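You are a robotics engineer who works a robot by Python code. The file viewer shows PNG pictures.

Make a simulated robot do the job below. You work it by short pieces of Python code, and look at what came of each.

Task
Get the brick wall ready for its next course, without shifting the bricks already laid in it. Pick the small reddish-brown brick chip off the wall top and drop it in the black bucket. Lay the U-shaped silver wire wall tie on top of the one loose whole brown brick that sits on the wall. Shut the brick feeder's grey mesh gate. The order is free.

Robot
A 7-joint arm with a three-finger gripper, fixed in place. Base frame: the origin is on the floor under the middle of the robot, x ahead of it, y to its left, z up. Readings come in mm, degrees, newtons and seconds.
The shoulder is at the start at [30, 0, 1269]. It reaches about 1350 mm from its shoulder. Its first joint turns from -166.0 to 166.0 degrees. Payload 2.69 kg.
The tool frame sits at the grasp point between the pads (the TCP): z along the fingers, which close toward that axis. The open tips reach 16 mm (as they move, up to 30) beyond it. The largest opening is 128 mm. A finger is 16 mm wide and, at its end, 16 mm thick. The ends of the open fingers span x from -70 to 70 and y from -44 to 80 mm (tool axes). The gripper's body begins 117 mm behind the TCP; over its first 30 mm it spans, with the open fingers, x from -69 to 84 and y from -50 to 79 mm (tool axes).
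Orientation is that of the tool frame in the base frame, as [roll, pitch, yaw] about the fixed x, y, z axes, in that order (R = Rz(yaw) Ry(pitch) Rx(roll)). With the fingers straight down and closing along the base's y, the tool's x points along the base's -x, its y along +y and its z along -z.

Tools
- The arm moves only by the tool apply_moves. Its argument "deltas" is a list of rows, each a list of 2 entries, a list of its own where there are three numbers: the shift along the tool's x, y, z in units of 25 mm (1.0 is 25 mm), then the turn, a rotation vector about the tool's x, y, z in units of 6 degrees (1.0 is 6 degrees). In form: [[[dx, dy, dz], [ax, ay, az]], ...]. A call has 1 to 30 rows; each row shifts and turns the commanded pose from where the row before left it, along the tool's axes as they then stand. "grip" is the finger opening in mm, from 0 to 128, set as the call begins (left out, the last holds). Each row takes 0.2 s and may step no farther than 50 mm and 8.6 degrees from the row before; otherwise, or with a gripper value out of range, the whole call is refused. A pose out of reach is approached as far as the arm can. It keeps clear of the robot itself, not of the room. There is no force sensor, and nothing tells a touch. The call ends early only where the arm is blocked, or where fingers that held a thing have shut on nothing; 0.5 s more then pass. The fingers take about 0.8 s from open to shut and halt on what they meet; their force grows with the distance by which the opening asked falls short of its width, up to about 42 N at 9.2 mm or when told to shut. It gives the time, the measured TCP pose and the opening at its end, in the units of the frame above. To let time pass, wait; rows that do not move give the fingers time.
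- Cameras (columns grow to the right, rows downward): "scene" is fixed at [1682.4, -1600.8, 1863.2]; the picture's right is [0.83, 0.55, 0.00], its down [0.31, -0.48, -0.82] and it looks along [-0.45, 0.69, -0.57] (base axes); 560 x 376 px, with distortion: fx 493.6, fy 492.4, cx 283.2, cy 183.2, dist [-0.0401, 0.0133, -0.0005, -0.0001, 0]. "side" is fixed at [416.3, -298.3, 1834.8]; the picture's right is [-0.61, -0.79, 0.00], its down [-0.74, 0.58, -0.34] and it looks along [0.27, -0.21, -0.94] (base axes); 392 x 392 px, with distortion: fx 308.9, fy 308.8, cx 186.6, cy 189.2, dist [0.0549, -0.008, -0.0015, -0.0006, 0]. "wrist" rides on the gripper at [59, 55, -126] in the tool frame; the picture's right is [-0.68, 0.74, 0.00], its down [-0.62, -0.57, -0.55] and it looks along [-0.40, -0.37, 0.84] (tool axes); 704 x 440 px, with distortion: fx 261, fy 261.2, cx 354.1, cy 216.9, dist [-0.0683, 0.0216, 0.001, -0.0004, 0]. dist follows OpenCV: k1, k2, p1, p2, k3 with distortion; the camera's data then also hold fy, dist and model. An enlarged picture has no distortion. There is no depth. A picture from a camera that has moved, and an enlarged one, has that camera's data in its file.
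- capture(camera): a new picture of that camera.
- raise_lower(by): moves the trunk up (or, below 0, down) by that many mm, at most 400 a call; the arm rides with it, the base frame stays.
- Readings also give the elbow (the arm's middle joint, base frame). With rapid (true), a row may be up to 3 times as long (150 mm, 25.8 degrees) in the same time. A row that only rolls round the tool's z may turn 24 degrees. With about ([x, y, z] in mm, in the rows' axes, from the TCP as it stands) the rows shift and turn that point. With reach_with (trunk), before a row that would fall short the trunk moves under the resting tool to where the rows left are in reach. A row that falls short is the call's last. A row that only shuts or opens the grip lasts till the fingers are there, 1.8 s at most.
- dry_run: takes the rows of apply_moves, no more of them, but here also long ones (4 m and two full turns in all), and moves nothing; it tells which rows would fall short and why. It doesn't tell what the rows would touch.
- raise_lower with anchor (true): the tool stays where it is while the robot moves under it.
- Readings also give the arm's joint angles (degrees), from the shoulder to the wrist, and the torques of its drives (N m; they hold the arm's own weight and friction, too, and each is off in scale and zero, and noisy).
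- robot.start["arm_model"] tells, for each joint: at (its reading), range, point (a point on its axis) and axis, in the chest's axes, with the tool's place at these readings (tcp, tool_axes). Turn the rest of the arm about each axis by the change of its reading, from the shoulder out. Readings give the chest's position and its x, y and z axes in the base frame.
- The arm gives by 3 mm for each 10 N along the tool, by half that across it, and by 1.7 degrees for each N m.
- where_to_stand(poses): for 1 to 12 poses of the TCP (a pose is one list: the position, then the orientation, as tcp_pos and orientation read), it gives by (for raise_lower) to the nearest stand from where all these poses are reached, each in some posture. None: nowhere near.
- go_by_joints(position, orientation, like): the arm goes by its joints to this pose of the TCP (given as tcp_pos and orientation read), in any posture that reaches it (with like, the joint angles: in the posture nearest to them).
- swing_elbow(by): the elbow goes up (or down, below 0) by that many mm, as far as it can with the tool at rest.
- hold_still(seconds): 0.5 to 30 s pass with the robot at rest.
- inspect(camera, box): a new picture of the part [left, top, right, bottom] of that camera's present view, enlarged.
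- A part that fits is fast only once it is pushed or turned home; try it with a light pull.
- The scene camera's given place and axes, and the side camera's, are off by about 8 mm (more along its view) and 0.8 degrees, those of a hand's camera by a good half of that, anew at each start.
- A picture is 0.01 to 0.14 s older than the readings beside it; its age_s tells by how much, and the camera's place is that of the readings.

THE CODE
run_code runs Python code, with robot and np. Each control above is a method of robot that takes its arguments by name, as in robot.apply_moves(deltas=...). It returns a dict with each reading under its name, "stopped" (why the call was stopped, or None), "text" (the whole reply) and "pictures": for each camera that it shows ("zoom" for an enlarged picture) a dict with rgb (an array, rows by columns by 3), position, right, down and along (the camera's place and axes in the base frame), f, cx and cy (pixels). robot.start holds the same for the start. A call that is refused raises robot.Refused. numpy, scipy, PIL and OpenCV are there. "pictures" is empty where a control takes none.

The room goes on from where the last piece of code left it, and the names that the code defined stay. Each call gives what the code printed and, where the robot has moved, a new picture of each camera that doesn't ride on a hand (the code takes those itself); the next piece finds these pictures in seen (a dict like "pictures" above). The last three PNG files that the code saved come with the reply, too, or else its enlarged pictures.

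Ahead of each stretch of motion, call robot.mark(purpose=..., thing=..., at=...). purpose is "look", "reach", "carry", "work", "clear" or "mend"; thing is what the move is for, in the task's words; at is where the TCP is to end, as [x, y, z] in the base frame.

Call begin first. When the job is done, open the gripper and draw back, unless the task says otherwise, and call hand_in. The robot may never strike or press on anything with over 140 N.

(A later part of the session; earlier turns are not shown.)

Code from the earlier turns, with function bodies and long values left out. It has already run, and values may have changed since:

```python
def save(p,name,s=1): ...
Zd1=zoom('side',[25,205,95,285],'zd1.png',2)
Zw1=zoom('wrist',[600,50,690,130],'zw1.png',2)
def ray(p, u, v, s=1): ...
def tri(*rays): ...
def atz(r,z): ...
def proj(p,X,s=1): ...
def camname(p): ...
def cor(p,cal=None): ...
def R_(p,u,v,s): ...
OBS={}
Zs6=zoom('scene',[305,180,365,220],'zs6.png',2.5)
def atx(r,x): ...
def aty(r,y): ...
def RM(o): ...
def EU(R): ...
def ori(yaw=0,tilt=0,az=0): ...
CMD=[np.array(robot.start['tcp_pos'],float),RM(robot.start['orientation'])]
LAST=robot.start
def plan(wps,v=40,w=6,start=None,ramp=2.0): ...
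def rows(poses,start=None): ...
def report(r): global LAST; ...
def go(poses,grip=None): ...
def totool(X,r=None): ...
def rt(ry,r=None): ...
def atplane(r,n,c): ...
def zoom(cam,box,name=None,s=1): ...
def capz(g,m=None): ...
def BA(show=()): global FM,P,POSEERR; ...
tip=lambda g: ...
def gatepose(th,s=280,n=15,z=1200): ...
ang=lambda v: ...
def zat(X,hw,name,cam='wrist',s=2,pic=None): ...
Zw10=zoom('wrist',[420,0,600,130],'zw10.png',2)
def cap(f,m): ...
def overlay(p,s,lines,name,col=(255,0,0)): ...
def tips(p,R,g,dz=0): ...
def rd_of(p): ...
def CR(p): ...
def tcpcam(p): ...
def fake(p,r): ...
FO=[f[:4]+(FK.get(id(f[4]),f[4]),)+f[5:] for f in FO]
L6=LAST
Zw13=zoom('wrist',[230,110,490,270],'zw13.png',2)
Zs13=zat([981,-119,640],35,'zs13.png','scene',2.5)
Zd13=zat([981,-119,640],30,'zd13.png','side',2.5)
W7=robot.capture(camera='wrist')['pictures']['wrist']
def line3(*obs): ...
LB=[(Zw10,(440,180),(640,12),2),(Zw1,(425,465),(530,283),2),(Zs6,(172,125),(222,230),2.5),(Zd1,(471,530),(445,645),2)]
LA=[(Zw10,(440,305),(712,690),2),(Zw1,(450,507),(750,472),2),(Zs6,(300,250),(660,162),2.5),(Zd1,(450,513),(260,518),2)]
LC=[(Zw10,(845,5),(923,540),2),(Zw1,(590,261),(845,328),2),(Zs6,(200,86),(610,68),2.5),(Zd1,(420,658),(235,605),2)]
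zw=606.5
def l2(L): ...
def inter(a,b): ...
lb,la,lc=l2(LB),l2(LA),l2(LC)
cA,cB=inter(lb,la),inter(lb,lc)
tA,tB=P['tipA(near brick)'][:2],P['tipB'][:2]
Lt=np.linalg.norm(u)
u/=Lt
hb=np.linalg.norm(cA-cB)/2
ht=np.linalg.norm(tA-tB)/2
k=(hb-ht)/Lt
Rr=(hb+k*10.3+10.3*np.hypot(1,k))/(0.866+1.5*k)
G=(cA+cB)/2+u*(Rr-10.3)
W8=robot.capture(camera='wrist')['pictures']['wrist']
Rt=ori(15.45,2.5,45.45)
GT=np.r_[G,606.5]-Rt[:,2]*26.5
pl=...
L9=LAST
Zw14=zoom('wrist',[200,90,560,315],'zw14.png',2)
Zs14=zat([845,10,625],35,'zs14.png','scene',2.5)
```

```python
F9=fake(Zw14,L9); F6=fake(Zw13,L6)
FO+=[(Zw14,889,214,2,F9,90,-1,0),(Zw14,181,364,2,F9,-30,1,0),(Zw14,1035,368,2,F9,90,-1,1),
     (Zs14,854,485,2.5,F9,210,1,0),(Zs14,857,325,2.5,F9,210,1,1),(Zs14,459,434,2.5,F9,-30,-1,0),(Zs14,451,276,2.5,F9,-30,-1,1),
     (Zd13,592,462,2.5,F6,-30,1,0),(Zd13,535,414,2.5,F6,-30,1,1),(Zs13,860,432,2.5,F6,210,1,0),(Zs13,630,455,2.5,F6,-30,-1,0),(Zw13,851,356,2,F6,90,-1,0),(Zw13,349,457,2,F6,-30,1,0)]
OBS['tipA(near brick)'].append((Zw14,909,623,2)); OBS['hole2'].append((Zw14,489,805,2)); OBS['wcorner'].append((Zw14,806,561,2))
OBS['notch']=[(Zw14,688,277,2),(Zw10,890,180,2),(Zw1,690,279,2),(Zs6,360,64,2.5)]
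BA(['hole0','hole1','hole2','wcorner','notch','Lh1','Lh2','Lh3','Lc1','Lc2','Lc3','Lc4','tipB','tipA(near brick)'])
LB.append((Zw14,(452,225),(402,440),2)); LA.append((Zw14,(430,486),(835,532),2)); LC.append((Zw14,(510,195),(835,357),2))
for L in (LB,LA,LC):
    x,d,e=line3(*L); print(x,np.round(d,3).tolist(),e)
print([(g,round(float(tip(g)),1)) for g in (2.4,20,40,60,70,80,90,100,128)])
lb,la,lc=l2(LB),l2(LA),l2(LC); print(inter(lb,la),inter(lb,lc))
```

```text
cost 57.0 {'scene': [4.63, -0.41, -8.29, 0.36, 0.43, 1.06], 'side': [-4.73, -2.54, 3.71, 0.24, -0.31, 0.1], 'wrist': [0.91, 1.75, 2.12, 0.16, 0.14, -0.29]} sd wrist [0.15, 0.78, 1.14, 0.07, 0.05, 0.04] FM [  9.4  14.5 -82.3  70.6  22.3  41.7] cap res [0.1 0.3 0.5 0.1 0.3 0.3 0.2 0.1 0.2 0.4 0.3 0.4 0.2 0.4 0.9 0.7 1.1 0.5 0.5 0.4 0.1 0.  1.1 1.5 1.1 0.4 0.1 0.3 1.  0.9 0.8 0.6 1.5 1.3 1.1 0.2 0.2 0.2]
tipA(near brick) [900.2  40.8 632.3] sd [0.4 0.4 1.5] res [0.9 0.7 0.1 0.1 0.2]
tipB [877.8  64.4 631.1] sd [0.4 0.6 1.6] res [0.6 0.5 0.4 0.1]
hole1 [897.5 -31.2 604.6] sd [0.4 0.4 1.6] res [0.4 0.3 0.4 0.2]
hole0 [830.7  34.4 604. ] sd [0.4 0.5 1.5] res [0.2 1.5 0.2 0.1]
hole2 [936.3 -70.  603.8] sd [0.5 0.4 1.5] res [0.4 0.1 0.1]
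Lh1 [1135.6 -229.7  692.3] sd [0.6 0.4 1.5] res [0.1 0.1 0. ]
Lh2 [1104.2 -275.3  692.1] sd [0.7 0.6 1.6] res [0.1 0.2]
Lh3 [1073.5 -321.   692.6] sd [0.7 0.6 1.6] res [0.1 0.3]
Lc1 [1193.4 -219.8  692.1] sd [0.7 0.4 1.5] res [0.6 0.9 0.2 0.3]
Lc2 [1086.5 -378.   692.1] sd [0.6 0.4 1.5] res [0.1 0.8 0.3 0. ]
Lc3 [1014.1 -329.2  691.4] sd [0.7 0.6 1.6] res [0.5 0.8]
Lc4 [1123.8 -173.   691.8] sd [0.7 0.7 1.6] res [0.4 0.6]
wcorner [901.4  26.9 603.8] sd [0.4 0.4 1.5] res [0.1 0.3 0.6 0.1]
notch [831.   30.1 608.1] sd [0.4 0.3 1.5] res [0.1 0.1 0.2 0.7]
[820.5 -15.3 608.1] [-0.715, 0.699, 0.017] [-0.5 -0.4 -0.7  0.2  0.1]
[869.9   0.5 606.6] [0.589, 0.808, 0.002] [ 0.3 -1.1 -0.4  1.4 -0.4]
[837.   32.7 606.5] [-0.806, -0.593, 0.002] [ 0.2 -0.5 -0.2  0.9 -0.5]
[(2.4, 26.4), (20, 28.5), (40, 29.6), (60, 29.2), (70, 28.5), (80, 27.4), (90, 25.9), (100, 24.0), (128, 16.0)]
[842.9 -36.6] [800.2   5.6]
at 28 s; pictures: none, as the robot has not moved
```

```python
p=CMD[0]+[0.2,-0.6,-9.6]
r=go([(CMD[0]*0.35+p*0.65,Rt),(p,Rt)],grip=74)
print(tcpcam(robot.capture(camera='wrist')['pictures']['wrist'])[0])
r=go([(p,Rt)],grip=49); L10=LAST
Zw15=zoom('wrist',[200,90,560,315],'zw15.png',2); print(tcpcam(Zw15)[0],EU(tcpcam(Zw15)[1]))
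Zs15=zat([845,10,625],35,'zs15.png','scene',2.5)
```

```text
t 28.5 stopped None tcp [839.2, 4.5, 629.7] err [-1.9  0.5 -0.7] [0.03, 0.08, 0.08] gap 74.5 
 q [0.3, 43.7, 30.6, 70.1, 3.1, 33.9, -18.4] tau [-0.45, -48.23, -32.35, -11.91, 0.14, 0.03, 0.01] elbow [494.3, -1.2, 1297.9] chest [0.2, -0.4, 1066.0]
[840.7   4.  629.8]
t 29.5 stopped None tcp [838.1, 4.2, 632.4] err [-3.   0.2  2. ] [0.06, -0.02, 0.08] gap 59.6 
 q [0.3, 43.5, 30.6, 70.3, 3.2, 33.9, -18.6] tau [0.01, -48.76, -33.37, -13.72, 0.52, -1.15, -0.19] elbow [500.6, -1.3, 1296.4] chest [-0.0, -0.4, 1066.0]
[839.5   3.1 632.2] [ 178.7    2.2 -164.6]
at 30 s; pictures: scene, side, zw15.png, zs15.png
```

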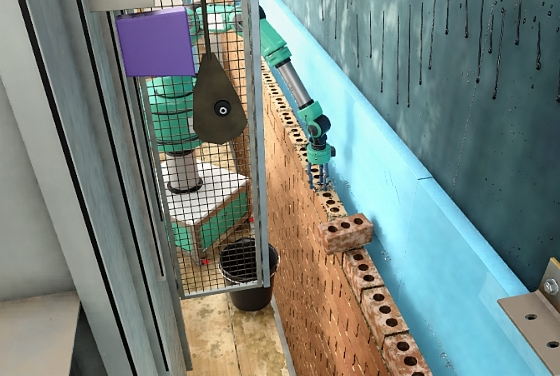

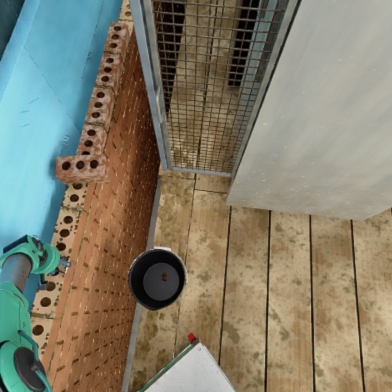

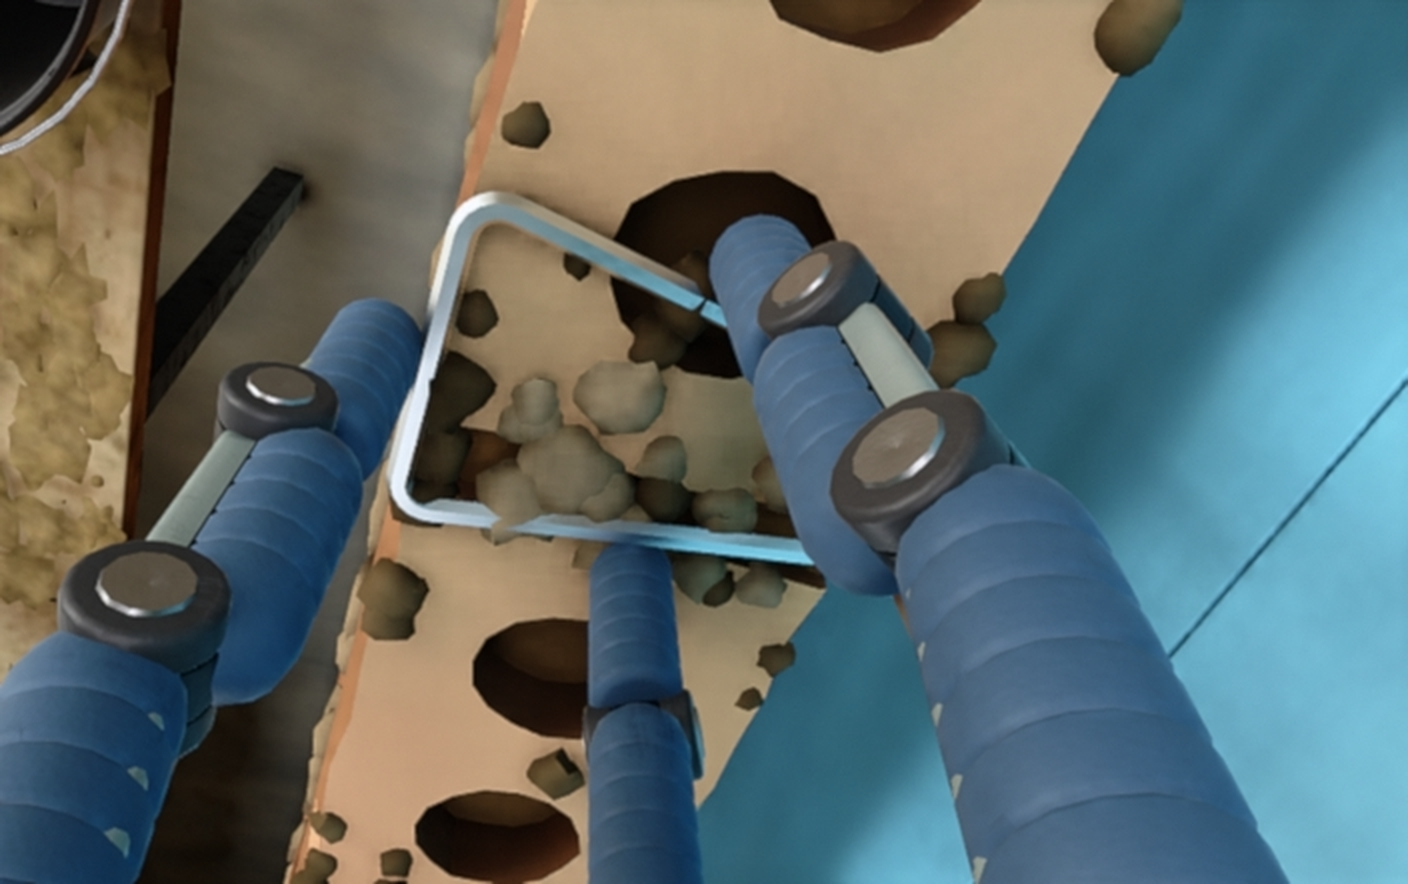

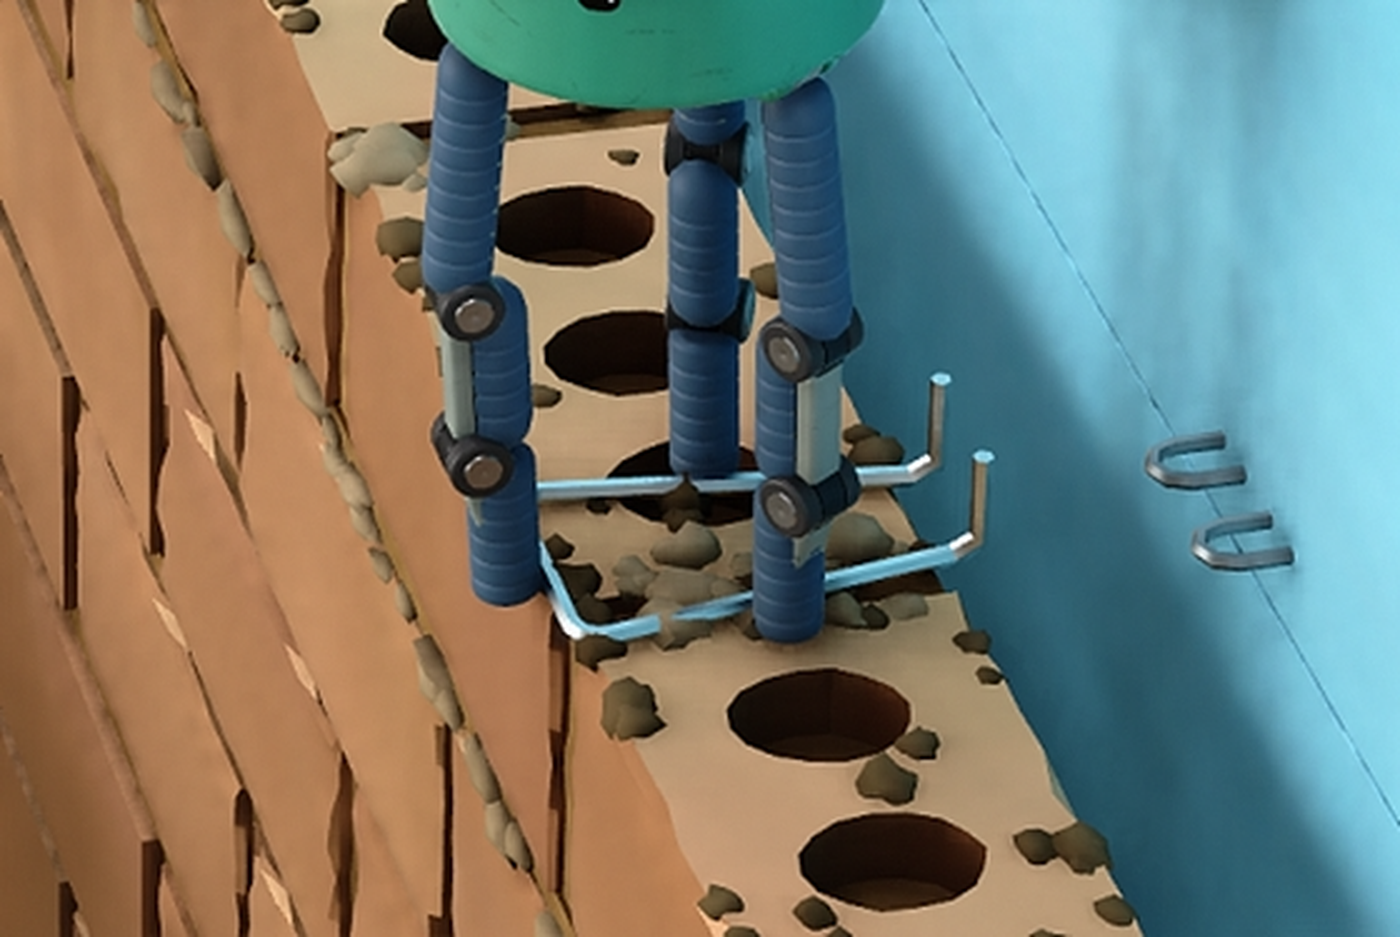

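```python
robot.mark(purpose='carry',thing="U-shaped silver wire wall tie",at=[1083,-299,724])
r=go(plan([(CMD[0]+[-1,-1,24],Rt)],v=12,ramp=1.5)); L11=LAST
Zw16=zoom('wrist',[200,90,560,315],'zw16.png',2); print(tcpcam(Zw16)[0],EU(tcpcam(Zw16)[1]))
Zs16=zat([845,10,635],35,'zs16.png','scene',2.5)
```

```text
t 30.7 stopped None tcp [839.4, 4.4, 654.4] err [-0.7  1.4  0. ] [0.03, 0.08, -0.02] gap 59.6 
 q [0.3, 41.8, 30.3, 71.2, 3.0, 35.1, -18.3] tau [0.55, -48.99, -33.14, -11.43, 0.07, 0.09, -0.07] elbow [489.5, -3.5, 1312.0] chest [0.3, -0.4, 1066.0]
[839.2   2.3 653.7] [ 178.9    2.1 -164.5]
at 31 s; pictures: scene, side, zw16.png, zs16.png
```

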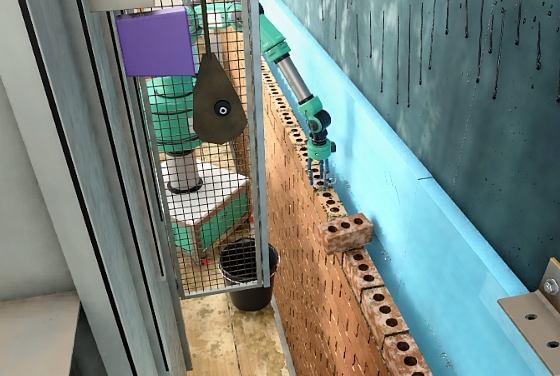

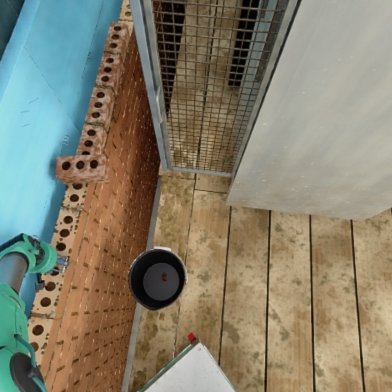

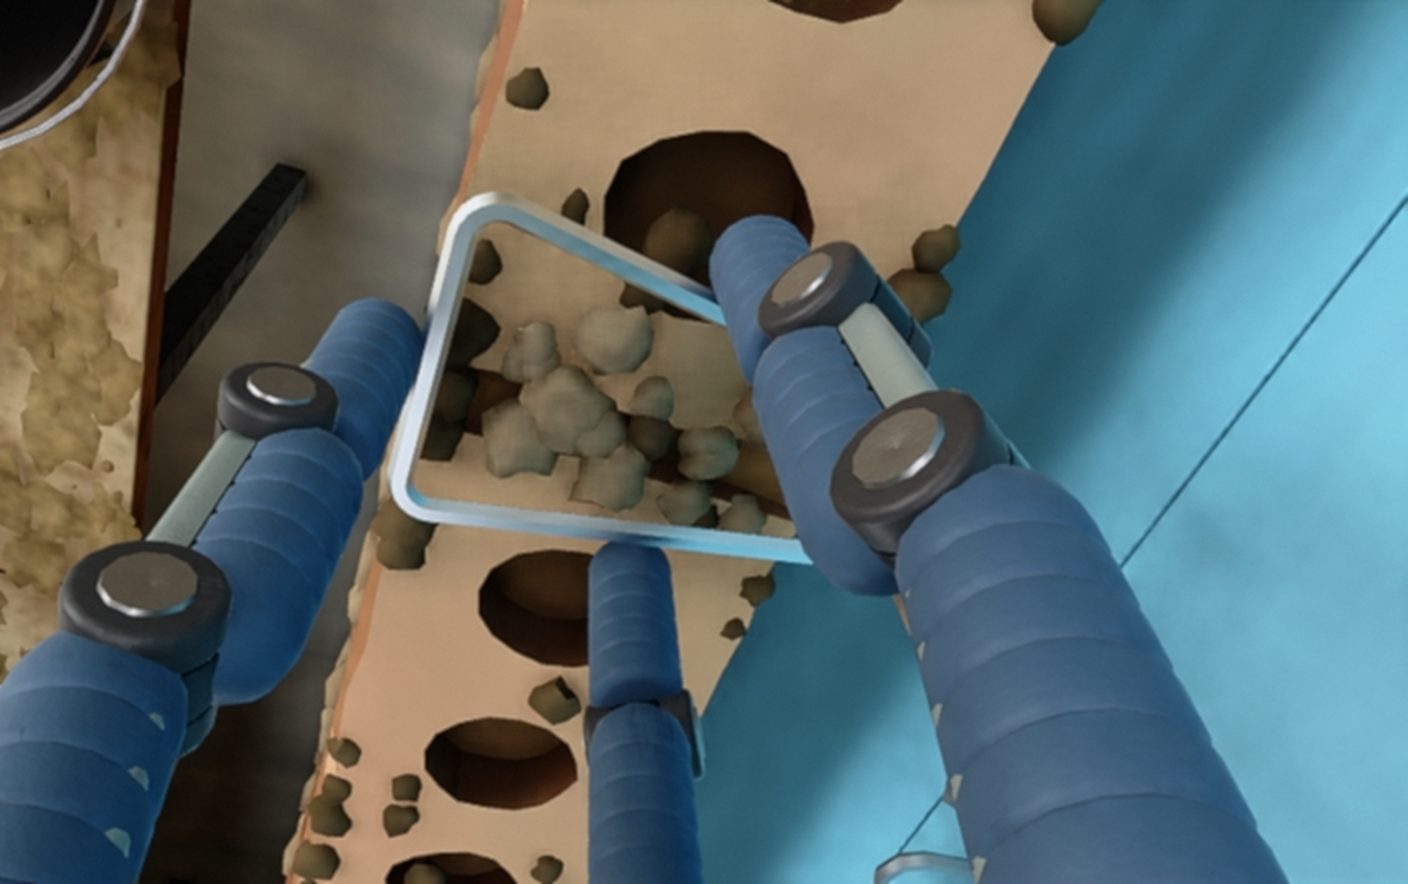

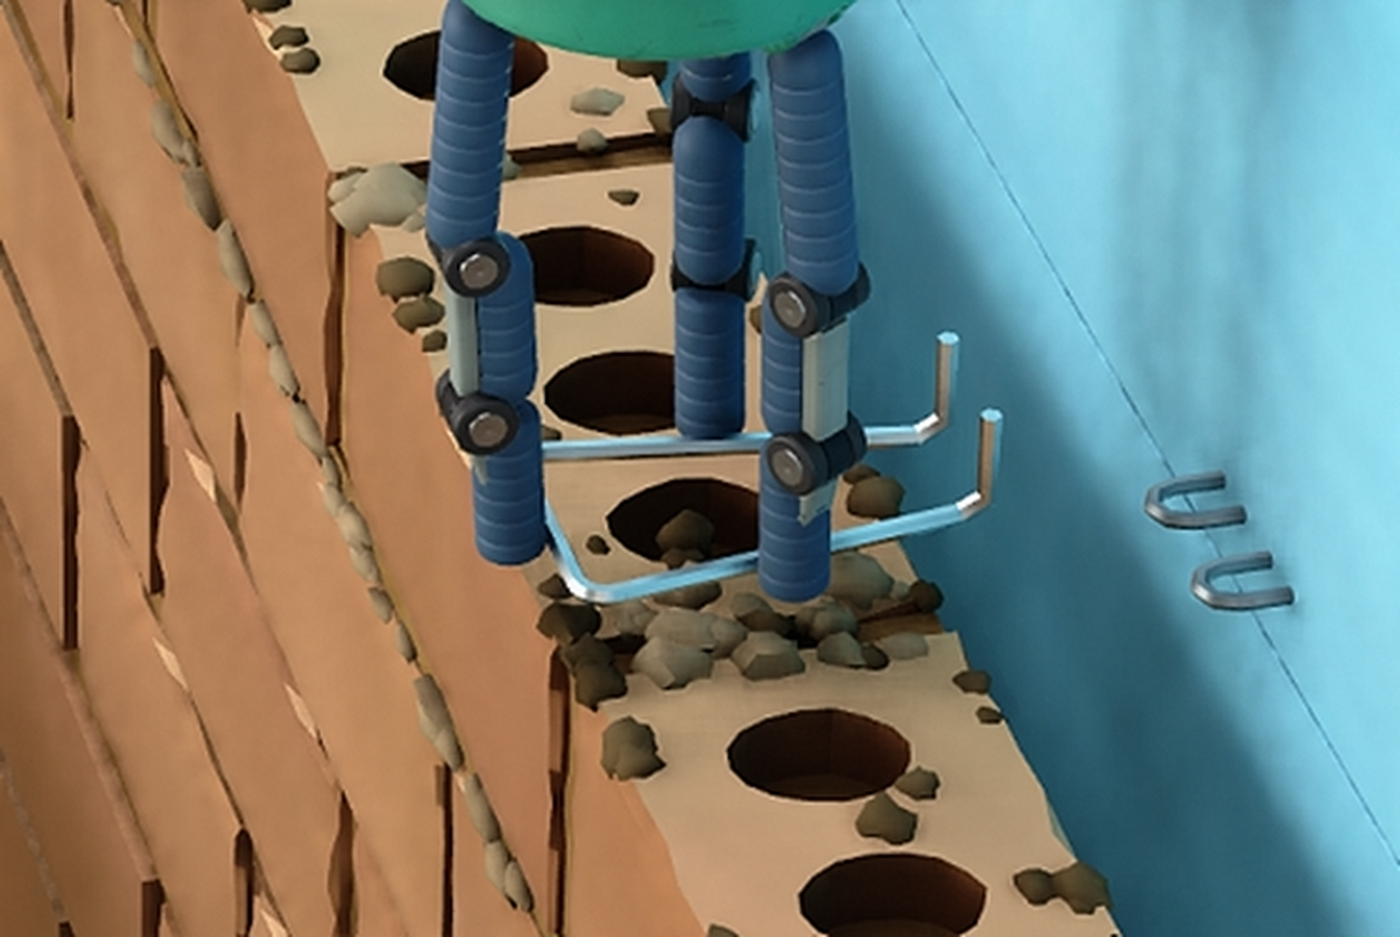

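```python
t10,R10=tcpcam(Zw15)
cA,cB=inter(lb,la)-[0.5,0.5],inter(lb,lc)-[0.5,0.5]; tA,tB=P['tipA(near brick)'][:2]-.5,P['tipB'][:2]-.5
TIE=np.array([R10.T@(np.r_[q,606.5]-t10) for q in (tA,cA,cB,tB)]); print(TIE)
BC=np.mean([P[k] for k in ('Lc1','Lc2','Lc3','Lc4')],0); ax=P['Lh1']-P['Lh3']; ax[2]=0; ax/=np.linalg.norm(ax); print(BC,ang(ax))
Rp=ori(15.45+ang(ax)-45.45,9.2,-15.5)
tp=BC-4*ax-Rp@TIE.mean(0)
low=min(np.vstack(tips(tp,Rp,59.6))[:,2]); tp[2]+=692.2+1.5-low
print('place',tp,'tie',tp+TIE@Rp.T,'wrist dist',np.linalg.norm(tp-280*Rp[:,2]-[30,0,1066]))
pl=plan([([905,-72,742],ori(18,4,15)),([1035,-235,764],ori(24,8.5,-13)),(tp+[-3,3,22],Rp),(tp+[0,0,6],Rp)],v=30,w=4,ramp=3.5)
print(len(pl)); print(np.array([a[0] for a in pl]))
d=robot.dry_run(deltas=rows(pl+[(tp,Rp)]))['text']; print(d)
if d.startswith('every row'):
    r=go(pl); L12=LAST
    Zw17=zoom('wrist',[130,50,630,362],'zw17.png',2); print(tcpcam(Zw17)[0],EU(tcpcam(Zw17)[1]),EU(Rp))
    Zs17=zat([1100,-280,705],45,'zs17.png','scene',2.5)
```

```text
[[-66.8  19.2  28.7]
 [  8.9 -40.1  24.4]
 [ 38.9  12.   24.5]
 [-51.5  47.9  28.8]]
[1104.4 -275.   691.8] 55.789367689903834
place [1086.5 -293.6  727.8] tie [[1142.3 -248.4  705.5]
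 [1099.5 -334.6  706.9]
 [1050.6 -300.9  697.7]
 [1116.4 -229.3  700.5]] wrist dist 1053.6108375972553
18
[[ 842.     0.9  658.1]
 [ 847.7   -5.5  669.3]
 [ 857.5  -16.5  687.6]
 [ 871.8  -32.9  710.9]
 [ 886.7  -50.4  729.4]
 [ 902.4  -68.9  741. ]
 [ 919.   -89.   746.6]
 [ 936.5 -110.9  751.4]
 [ 954.8 -134.3  755.6]
 [ 973.6 -158.4  759. ]
 [ 992.8 -182.8  761.6]
 [1012.  -207.   763.3]
 [1031.1 -230.4  764. ]
 [1052.2 -255.2  762.5]
 [1073.8 -279.9  756.7]
 [1083.4 -290.5  750. ]
 [1086.  -293.1  738.7]
 [1086.5 -293.6  733.8]]
every row is in reach
t 34.7 stopped None tcp [1085.9, -294.8, 735.2] err [-0.6 -1.2  1.4] [0.04, -0.31, -0.07] gap 59.6 
 q [15.6, 78.6, 3.5, 24.6, 0.2, 63.8, -41.3] tau [0.4, -62.43, -38.91, -17.81, 0.04, -0.28, -0.28] elbow [560.5, -149.0, 1114.1] chest [0.2, -0.5, 1066.0]
[1085.7 -294.7  735.2] [-173.8    7.2 -153.9] [-173.9    6.9 -153.8]
at 35 s; pictures: scene, side, zw17.png, zs17.png
```

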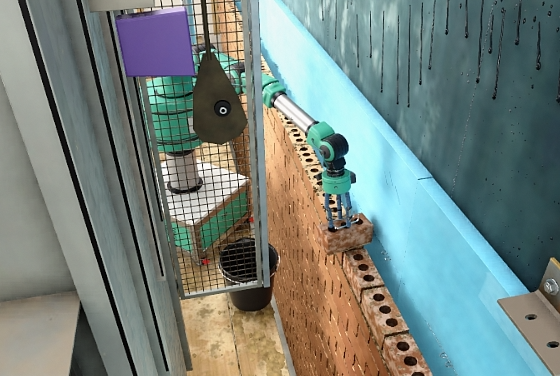

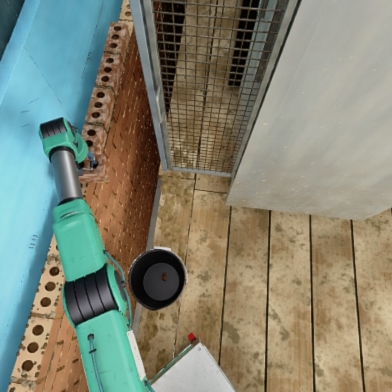

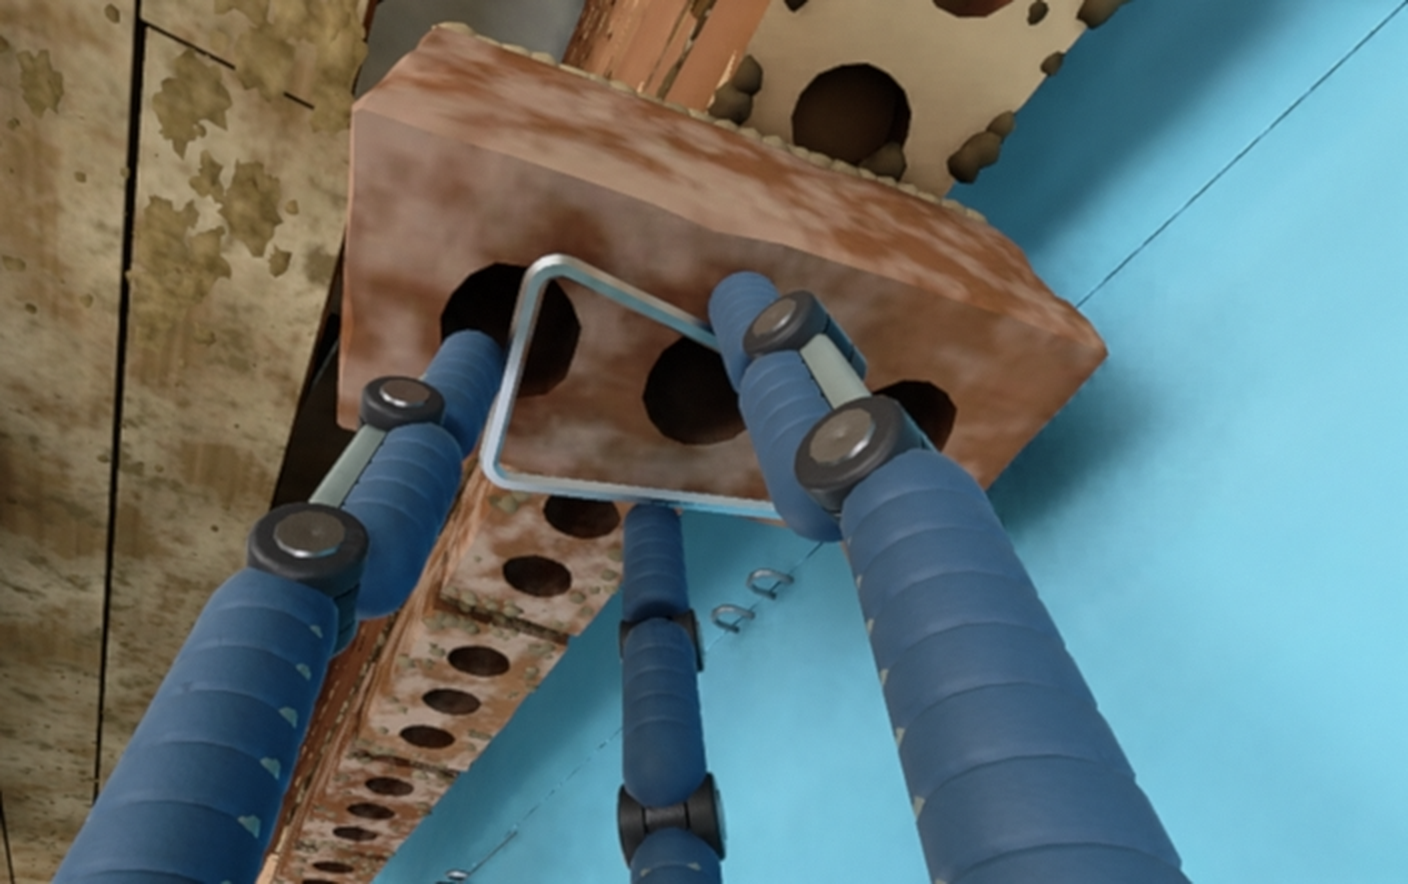

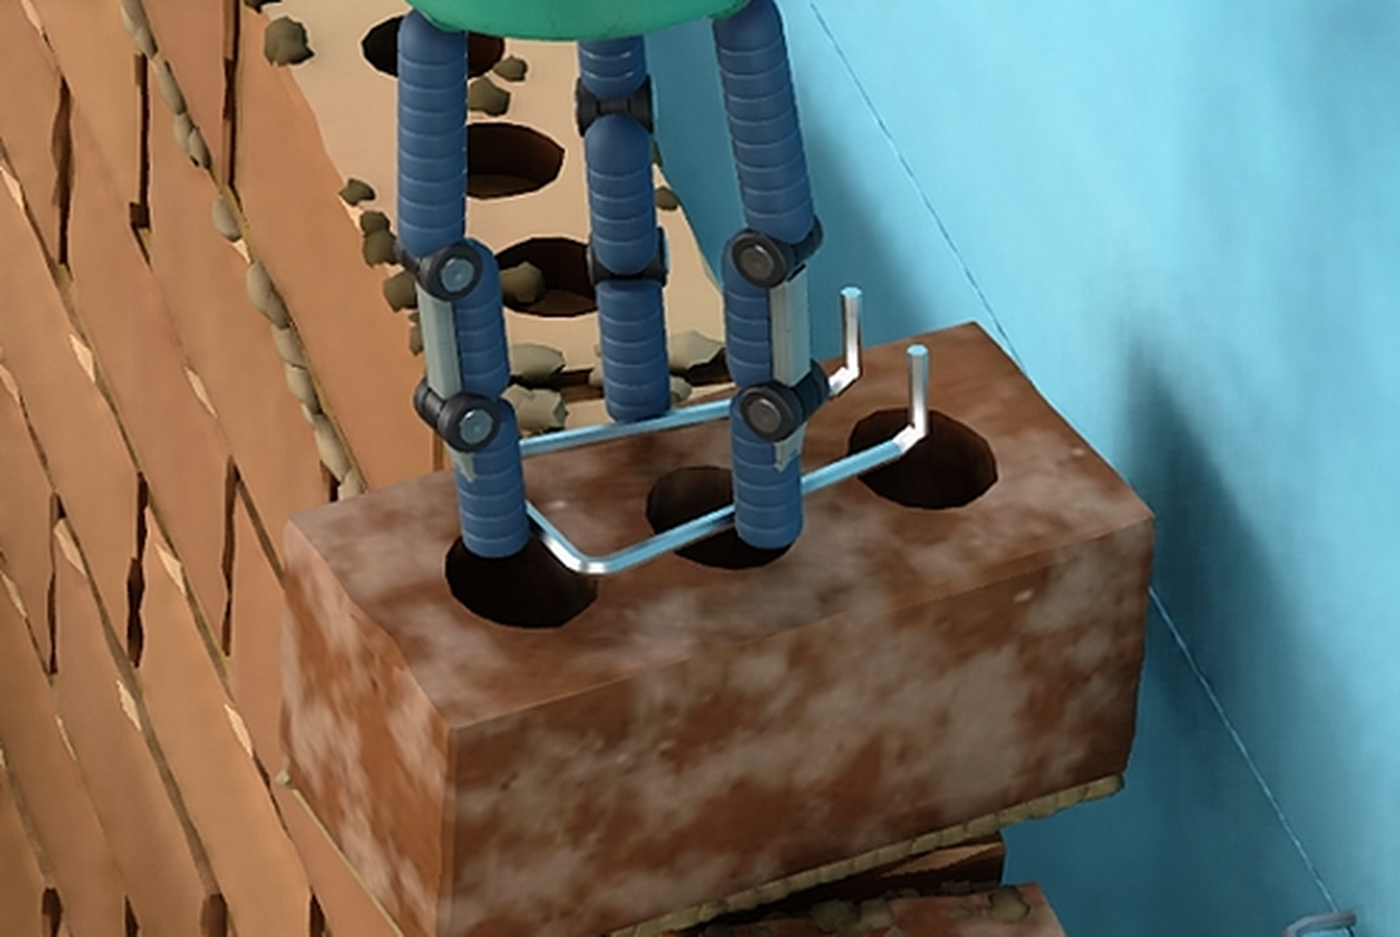

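```python
t12,R12=tcpcam(Zw17); lat=np.array([-ax[1],ax[0],0])
bc=lambda X:np.array([(X-BC)@ax,(X-BC)@lat,(X-BC)[...,2]]).T
print(bc(t12+TIE@R12.T))
print('corner A seen',bc(tri(R_(Zw17,497,475,2),R_(Zs17,592,567,2.5))[0]))
print('Lc4',tri(R_(Zw17,1108,354,2),R_(Zs17,975,321,2.5)),P['Lc4'],'Lc3',tri(R_(Zw17,354,108,2),R_(Zs17,287,519,2.5)),P['Lc3'],'Lc2',tri(R_(Zw17,338,426,2),R_(Zs17,453,731,2.5)),P['Lc2'])
print('lowest tip',min(np.vstack(tips(t12,R12,59.6))[:,2]))
```

```text
[[ 42.  -16.5  21.4]
 [-53.4 -29.4  22.4]
 [-52.9  30.   13.1]
 [ 43.3  15.6  16.3]]
corner A seen [-51.1 -27.5  22.3]
Lc4 (array([1123.6, -173.3,  691.7]), [0.1, 0.1]) [1123.8 -173.   691.8] Lc3 (array([1015.5, -330.5,  691.2]), [0.0, 0.0]) [1014.1 -329.2  691.4] Lc2 (array([1086.7, -379. ,  692. ]), [0.0, 0.0]) [1086.5 -378.   692.1]
lowest tip 701.0528863201739
at 35 s; pictures: none, as the robot has not moved
```

```python
p=CMD[0]+[0.8,1.2,-7.2]
r=go([(CMD[0]*0.35+p*0.65,Rp),(p,Rp)])
t,R=tcpcam(robot.capture(camera='wrist')['pictures']['wrist']); print(t,bc(t+TIE@R.T))
robot.mark(purpose='clear',thing="U-shaped silver wire wall tie",at=[880,-240,900])
r=go([(p,Rp)],grip=80); L13=LAST
Zw18=zoom('wrist',[130,50,630,362],'zw18.png',2)
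Zs18=zat([1100,-280,705],45,'zs18.png','scene',2.5)
```

```text
t 35.6 stopped None tcp [1085.9, -292.9, 726.5] err [-1.4 -0.5 -0.1] [0.18, -0.14, -0.15] gap 59.6 
 q [15.5, 79.4, 3.3, 24.2, 0.1, 63.7, -41.2] tau [0.08, -63.14, -40.15, -18.39, 0.19, -0.17, -0.08] elbow [559.7, -145.6, 1107.0] chest [0.4, -0.5, 1066.0]
[1086.3 -292.   726.2] [[ 44.6 -15.4  12.4]
 [-50.8 -28.2  13.3]
 [-50.3  31.2   4.1]
 [ 45.9  16.8   7.4]]
t 36.3 stopped None tcp [1086.3, -293.0, 726.7] err [-1.  -0.6  0.1] [0.18, -0.14, -0.15] gap 80.1 
 q [15.5, 79.5, 3.2, 24.0, 0.1, 63.8, -41.2] tau [0.28, -62.24, -38.11, -18.26, 0.25, -0.27, 0.04] elbow [560.2, -150.0, 1108.6] chest [0.3, -0.5, 1066.0]
at 36 s; pictures: scene, side, zw18.png, zs18.png
```

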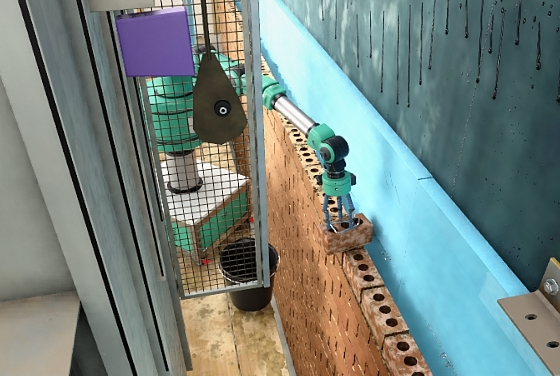

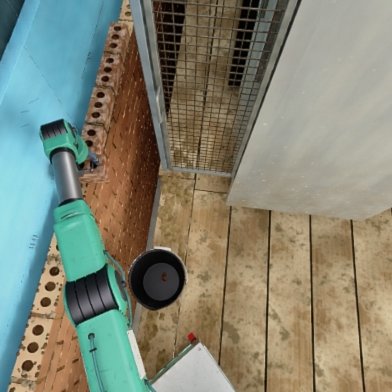

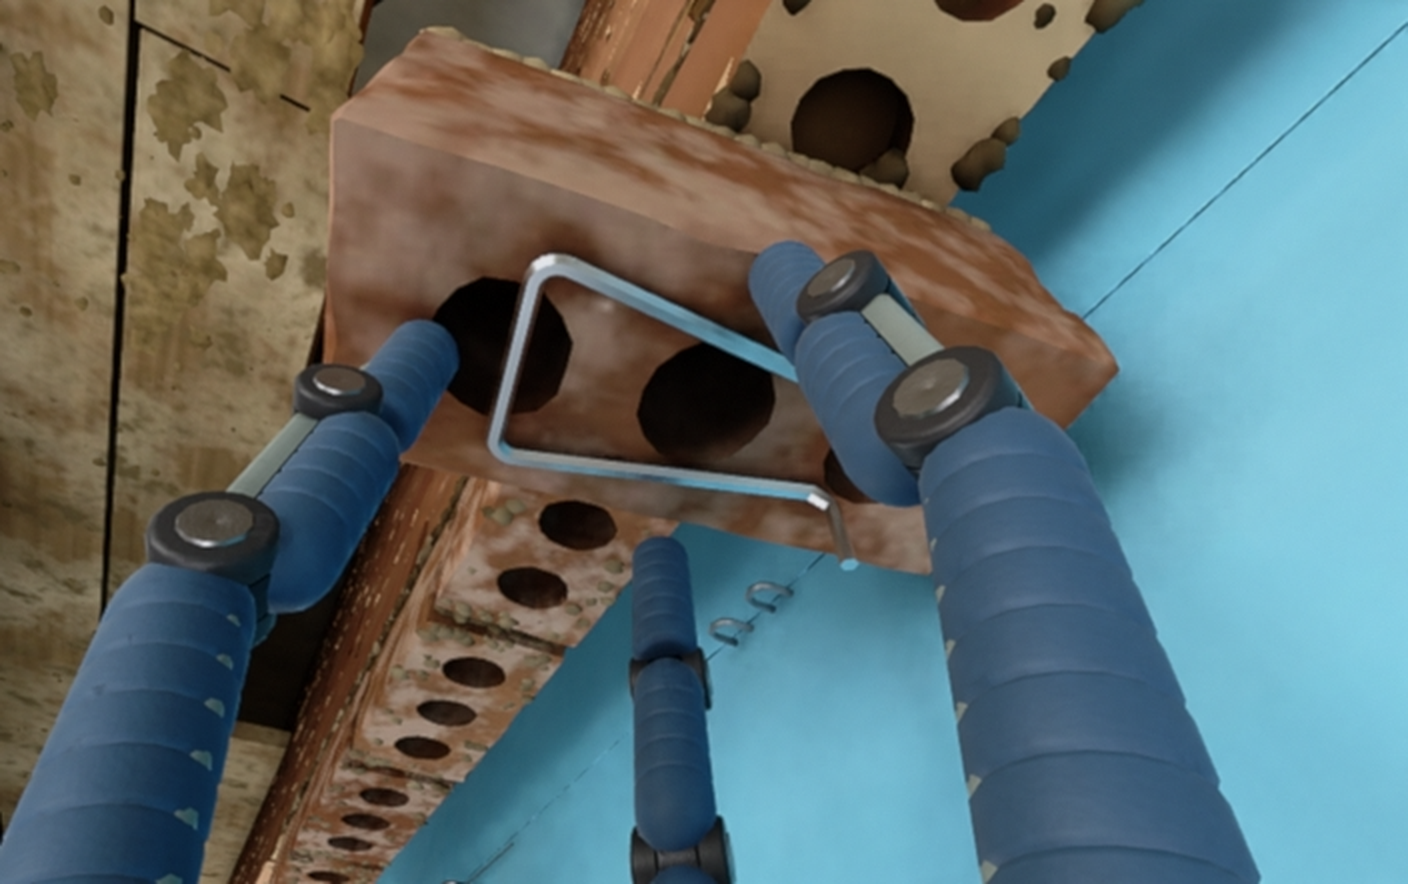

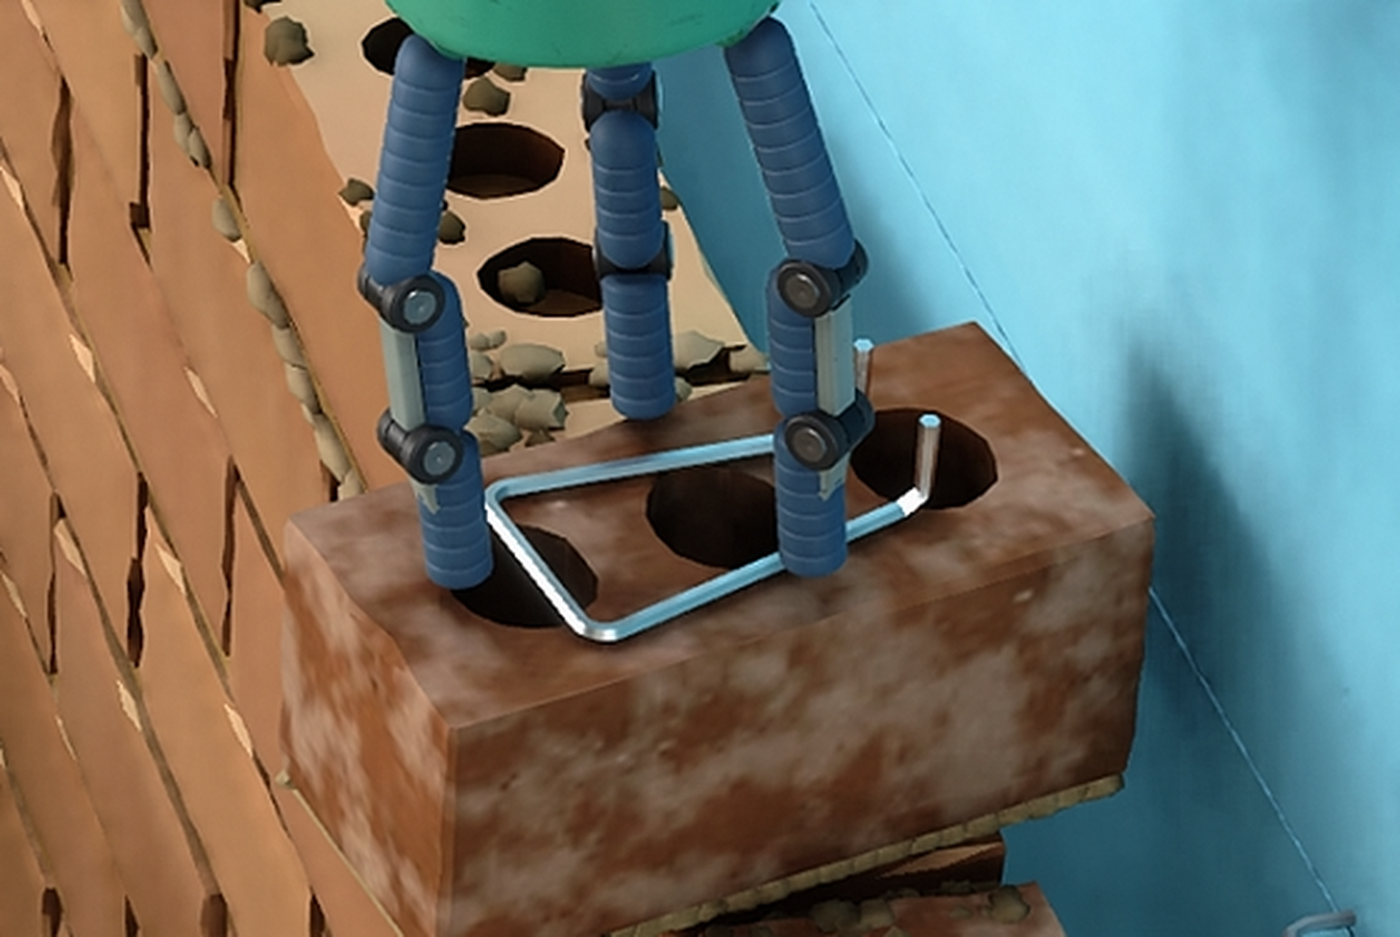

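```python
end=[860,-215,890]
robot.mark(purpose='clear',thing="U-shaped silver wire wall tie",at=end)
pl=plan([(CMD[0]-60*Rp[:,2],Rp),(end,Rp)],v=38,w=5,ramp=2.5)
print(np.array([a[0] for a in pl]))
r=go(pl,grip=128)
Zs19=zoom('scene',[150,165,390,320],'zs19.png',2.5)
Zs20=zoom('scene',[150,190,300,320],'zs20.png',2.5)
Zd19=zoom('side',[30,120,240,330],'zd19.png',2.5)
```

```text
[[1087.  -292.4  734.7]
 [1084.4 -291.7  758.8]
 [1076.7 -289.5  789.3]
 [1063.7 -285.4  812. ]
 [1043.8 -278.7  833.3]
 [1017.2 -269.7  852.4]
 [ 984.2 -258.2  868.5]
 [ 945.  -244.6  880.6]
 [ 900.  -229.   888.1]
 [ 870.3 -218.6  889.9]
 [ 860.  -215.   890. ]]
t 39.0 stopped None tcp [859.0, -213.0, 889.8] err [-1.   2.  -0.2] [-0.0, -0.22, 0.03] gap 127.9 
 q [14.4, 28.2, 25.0, 74.1, -0.2, 43.1, -39.9] tau [-0.52, -45.73, -35.45, -15.92, 0.14, -0.48, -0.17] elbow [393.4, -95.7, 1436.9] chest [0.3, -0.5, 1066.0]
at 39 s; pictures: scene, side, zs19.png, zs20.png, zd19.png
```

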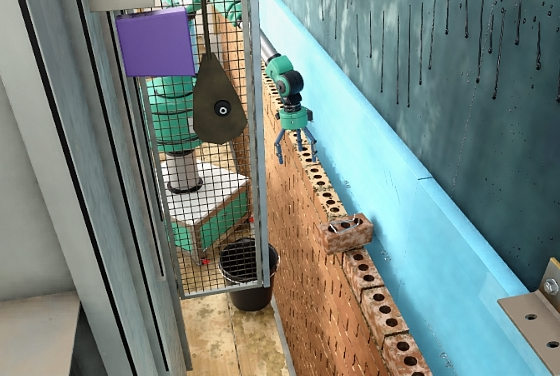

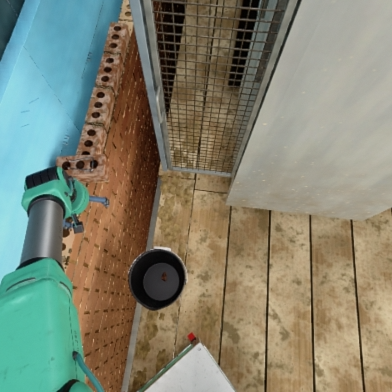

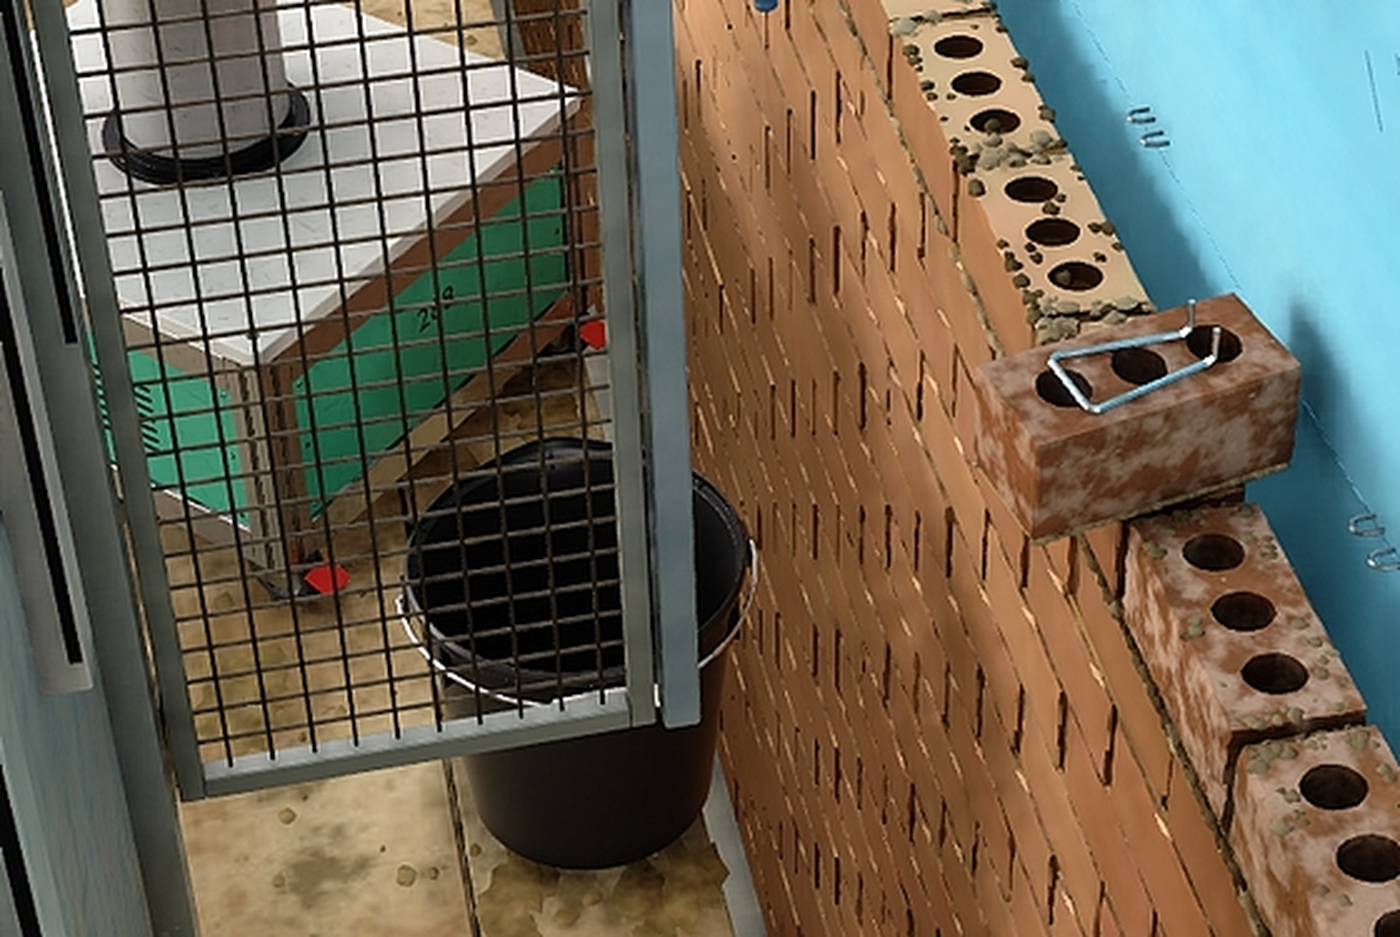

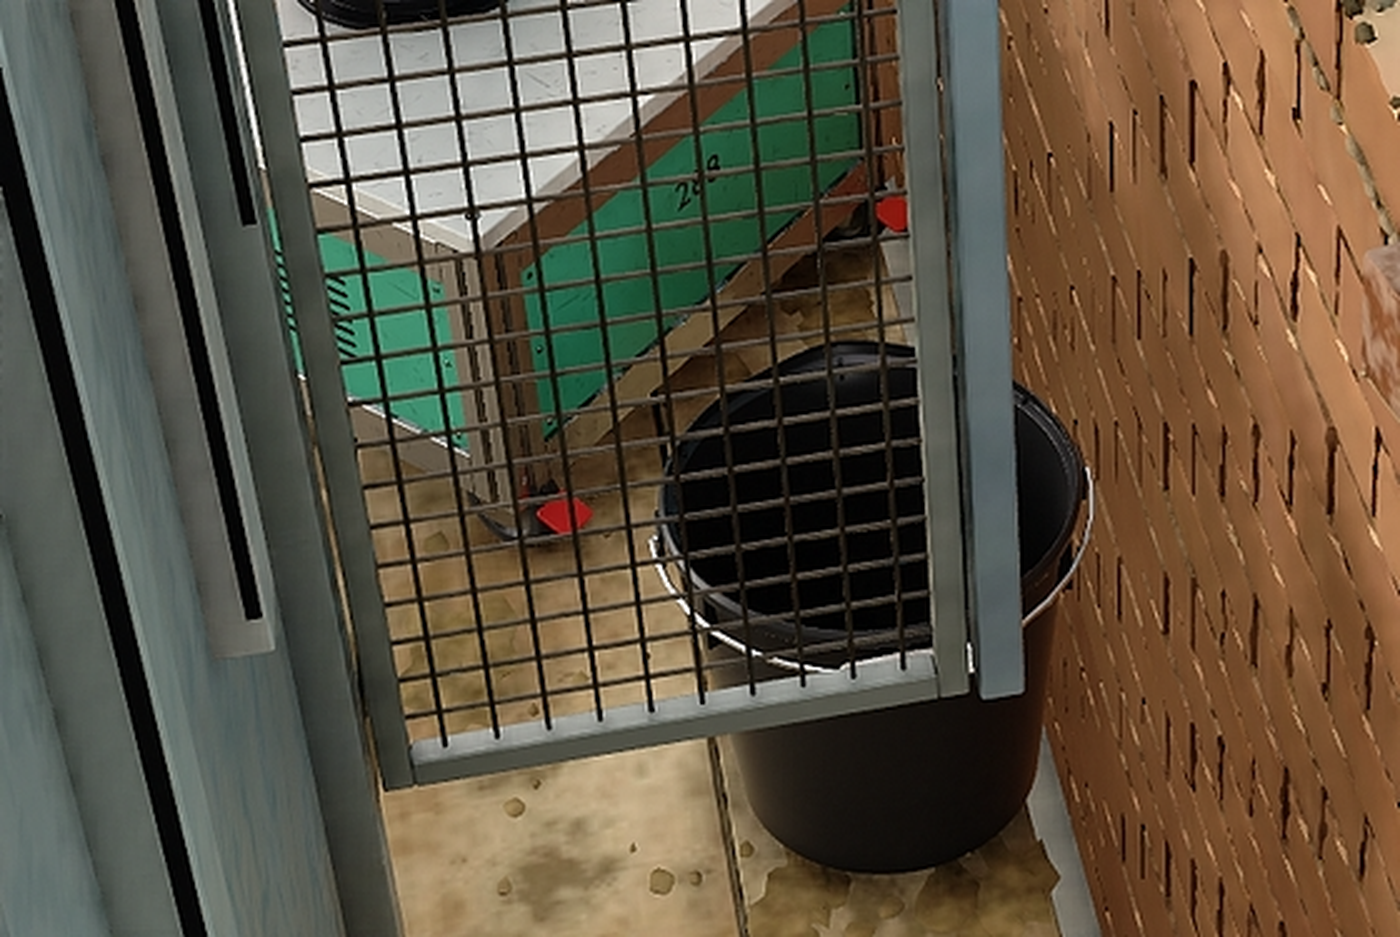

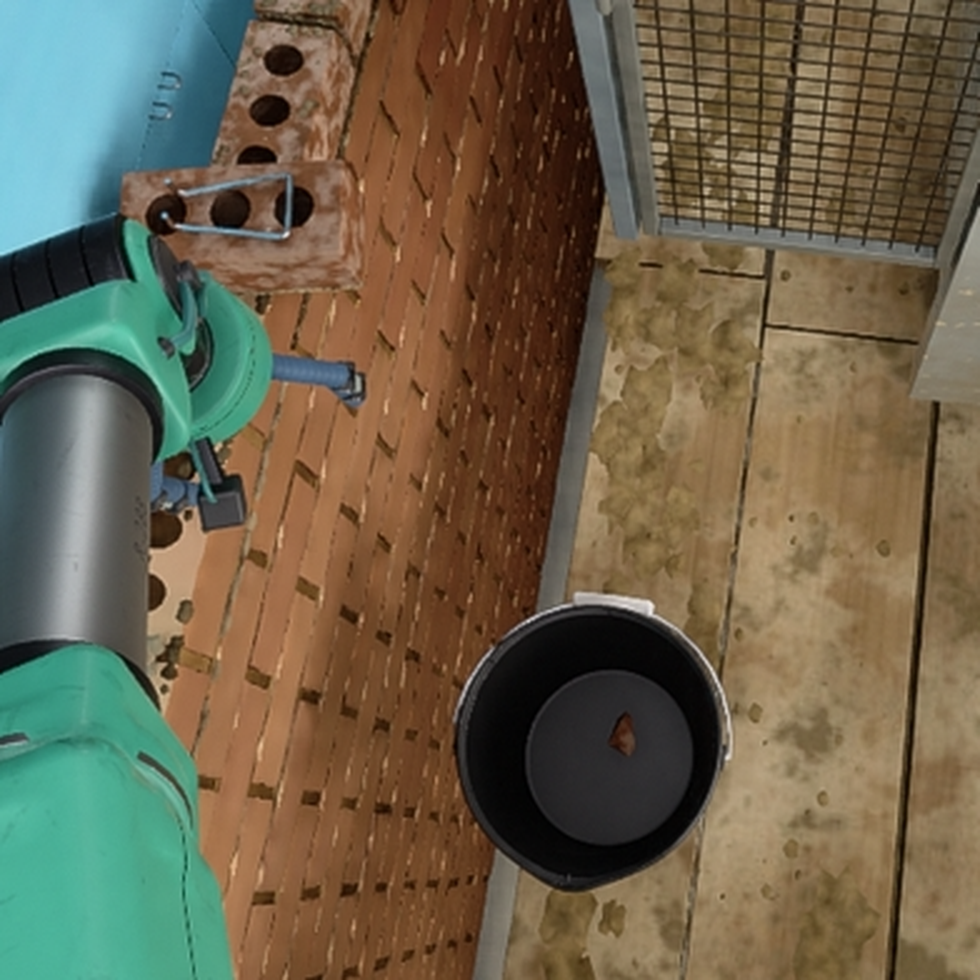

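Request:
hand_in()

```text
Handed in.
```

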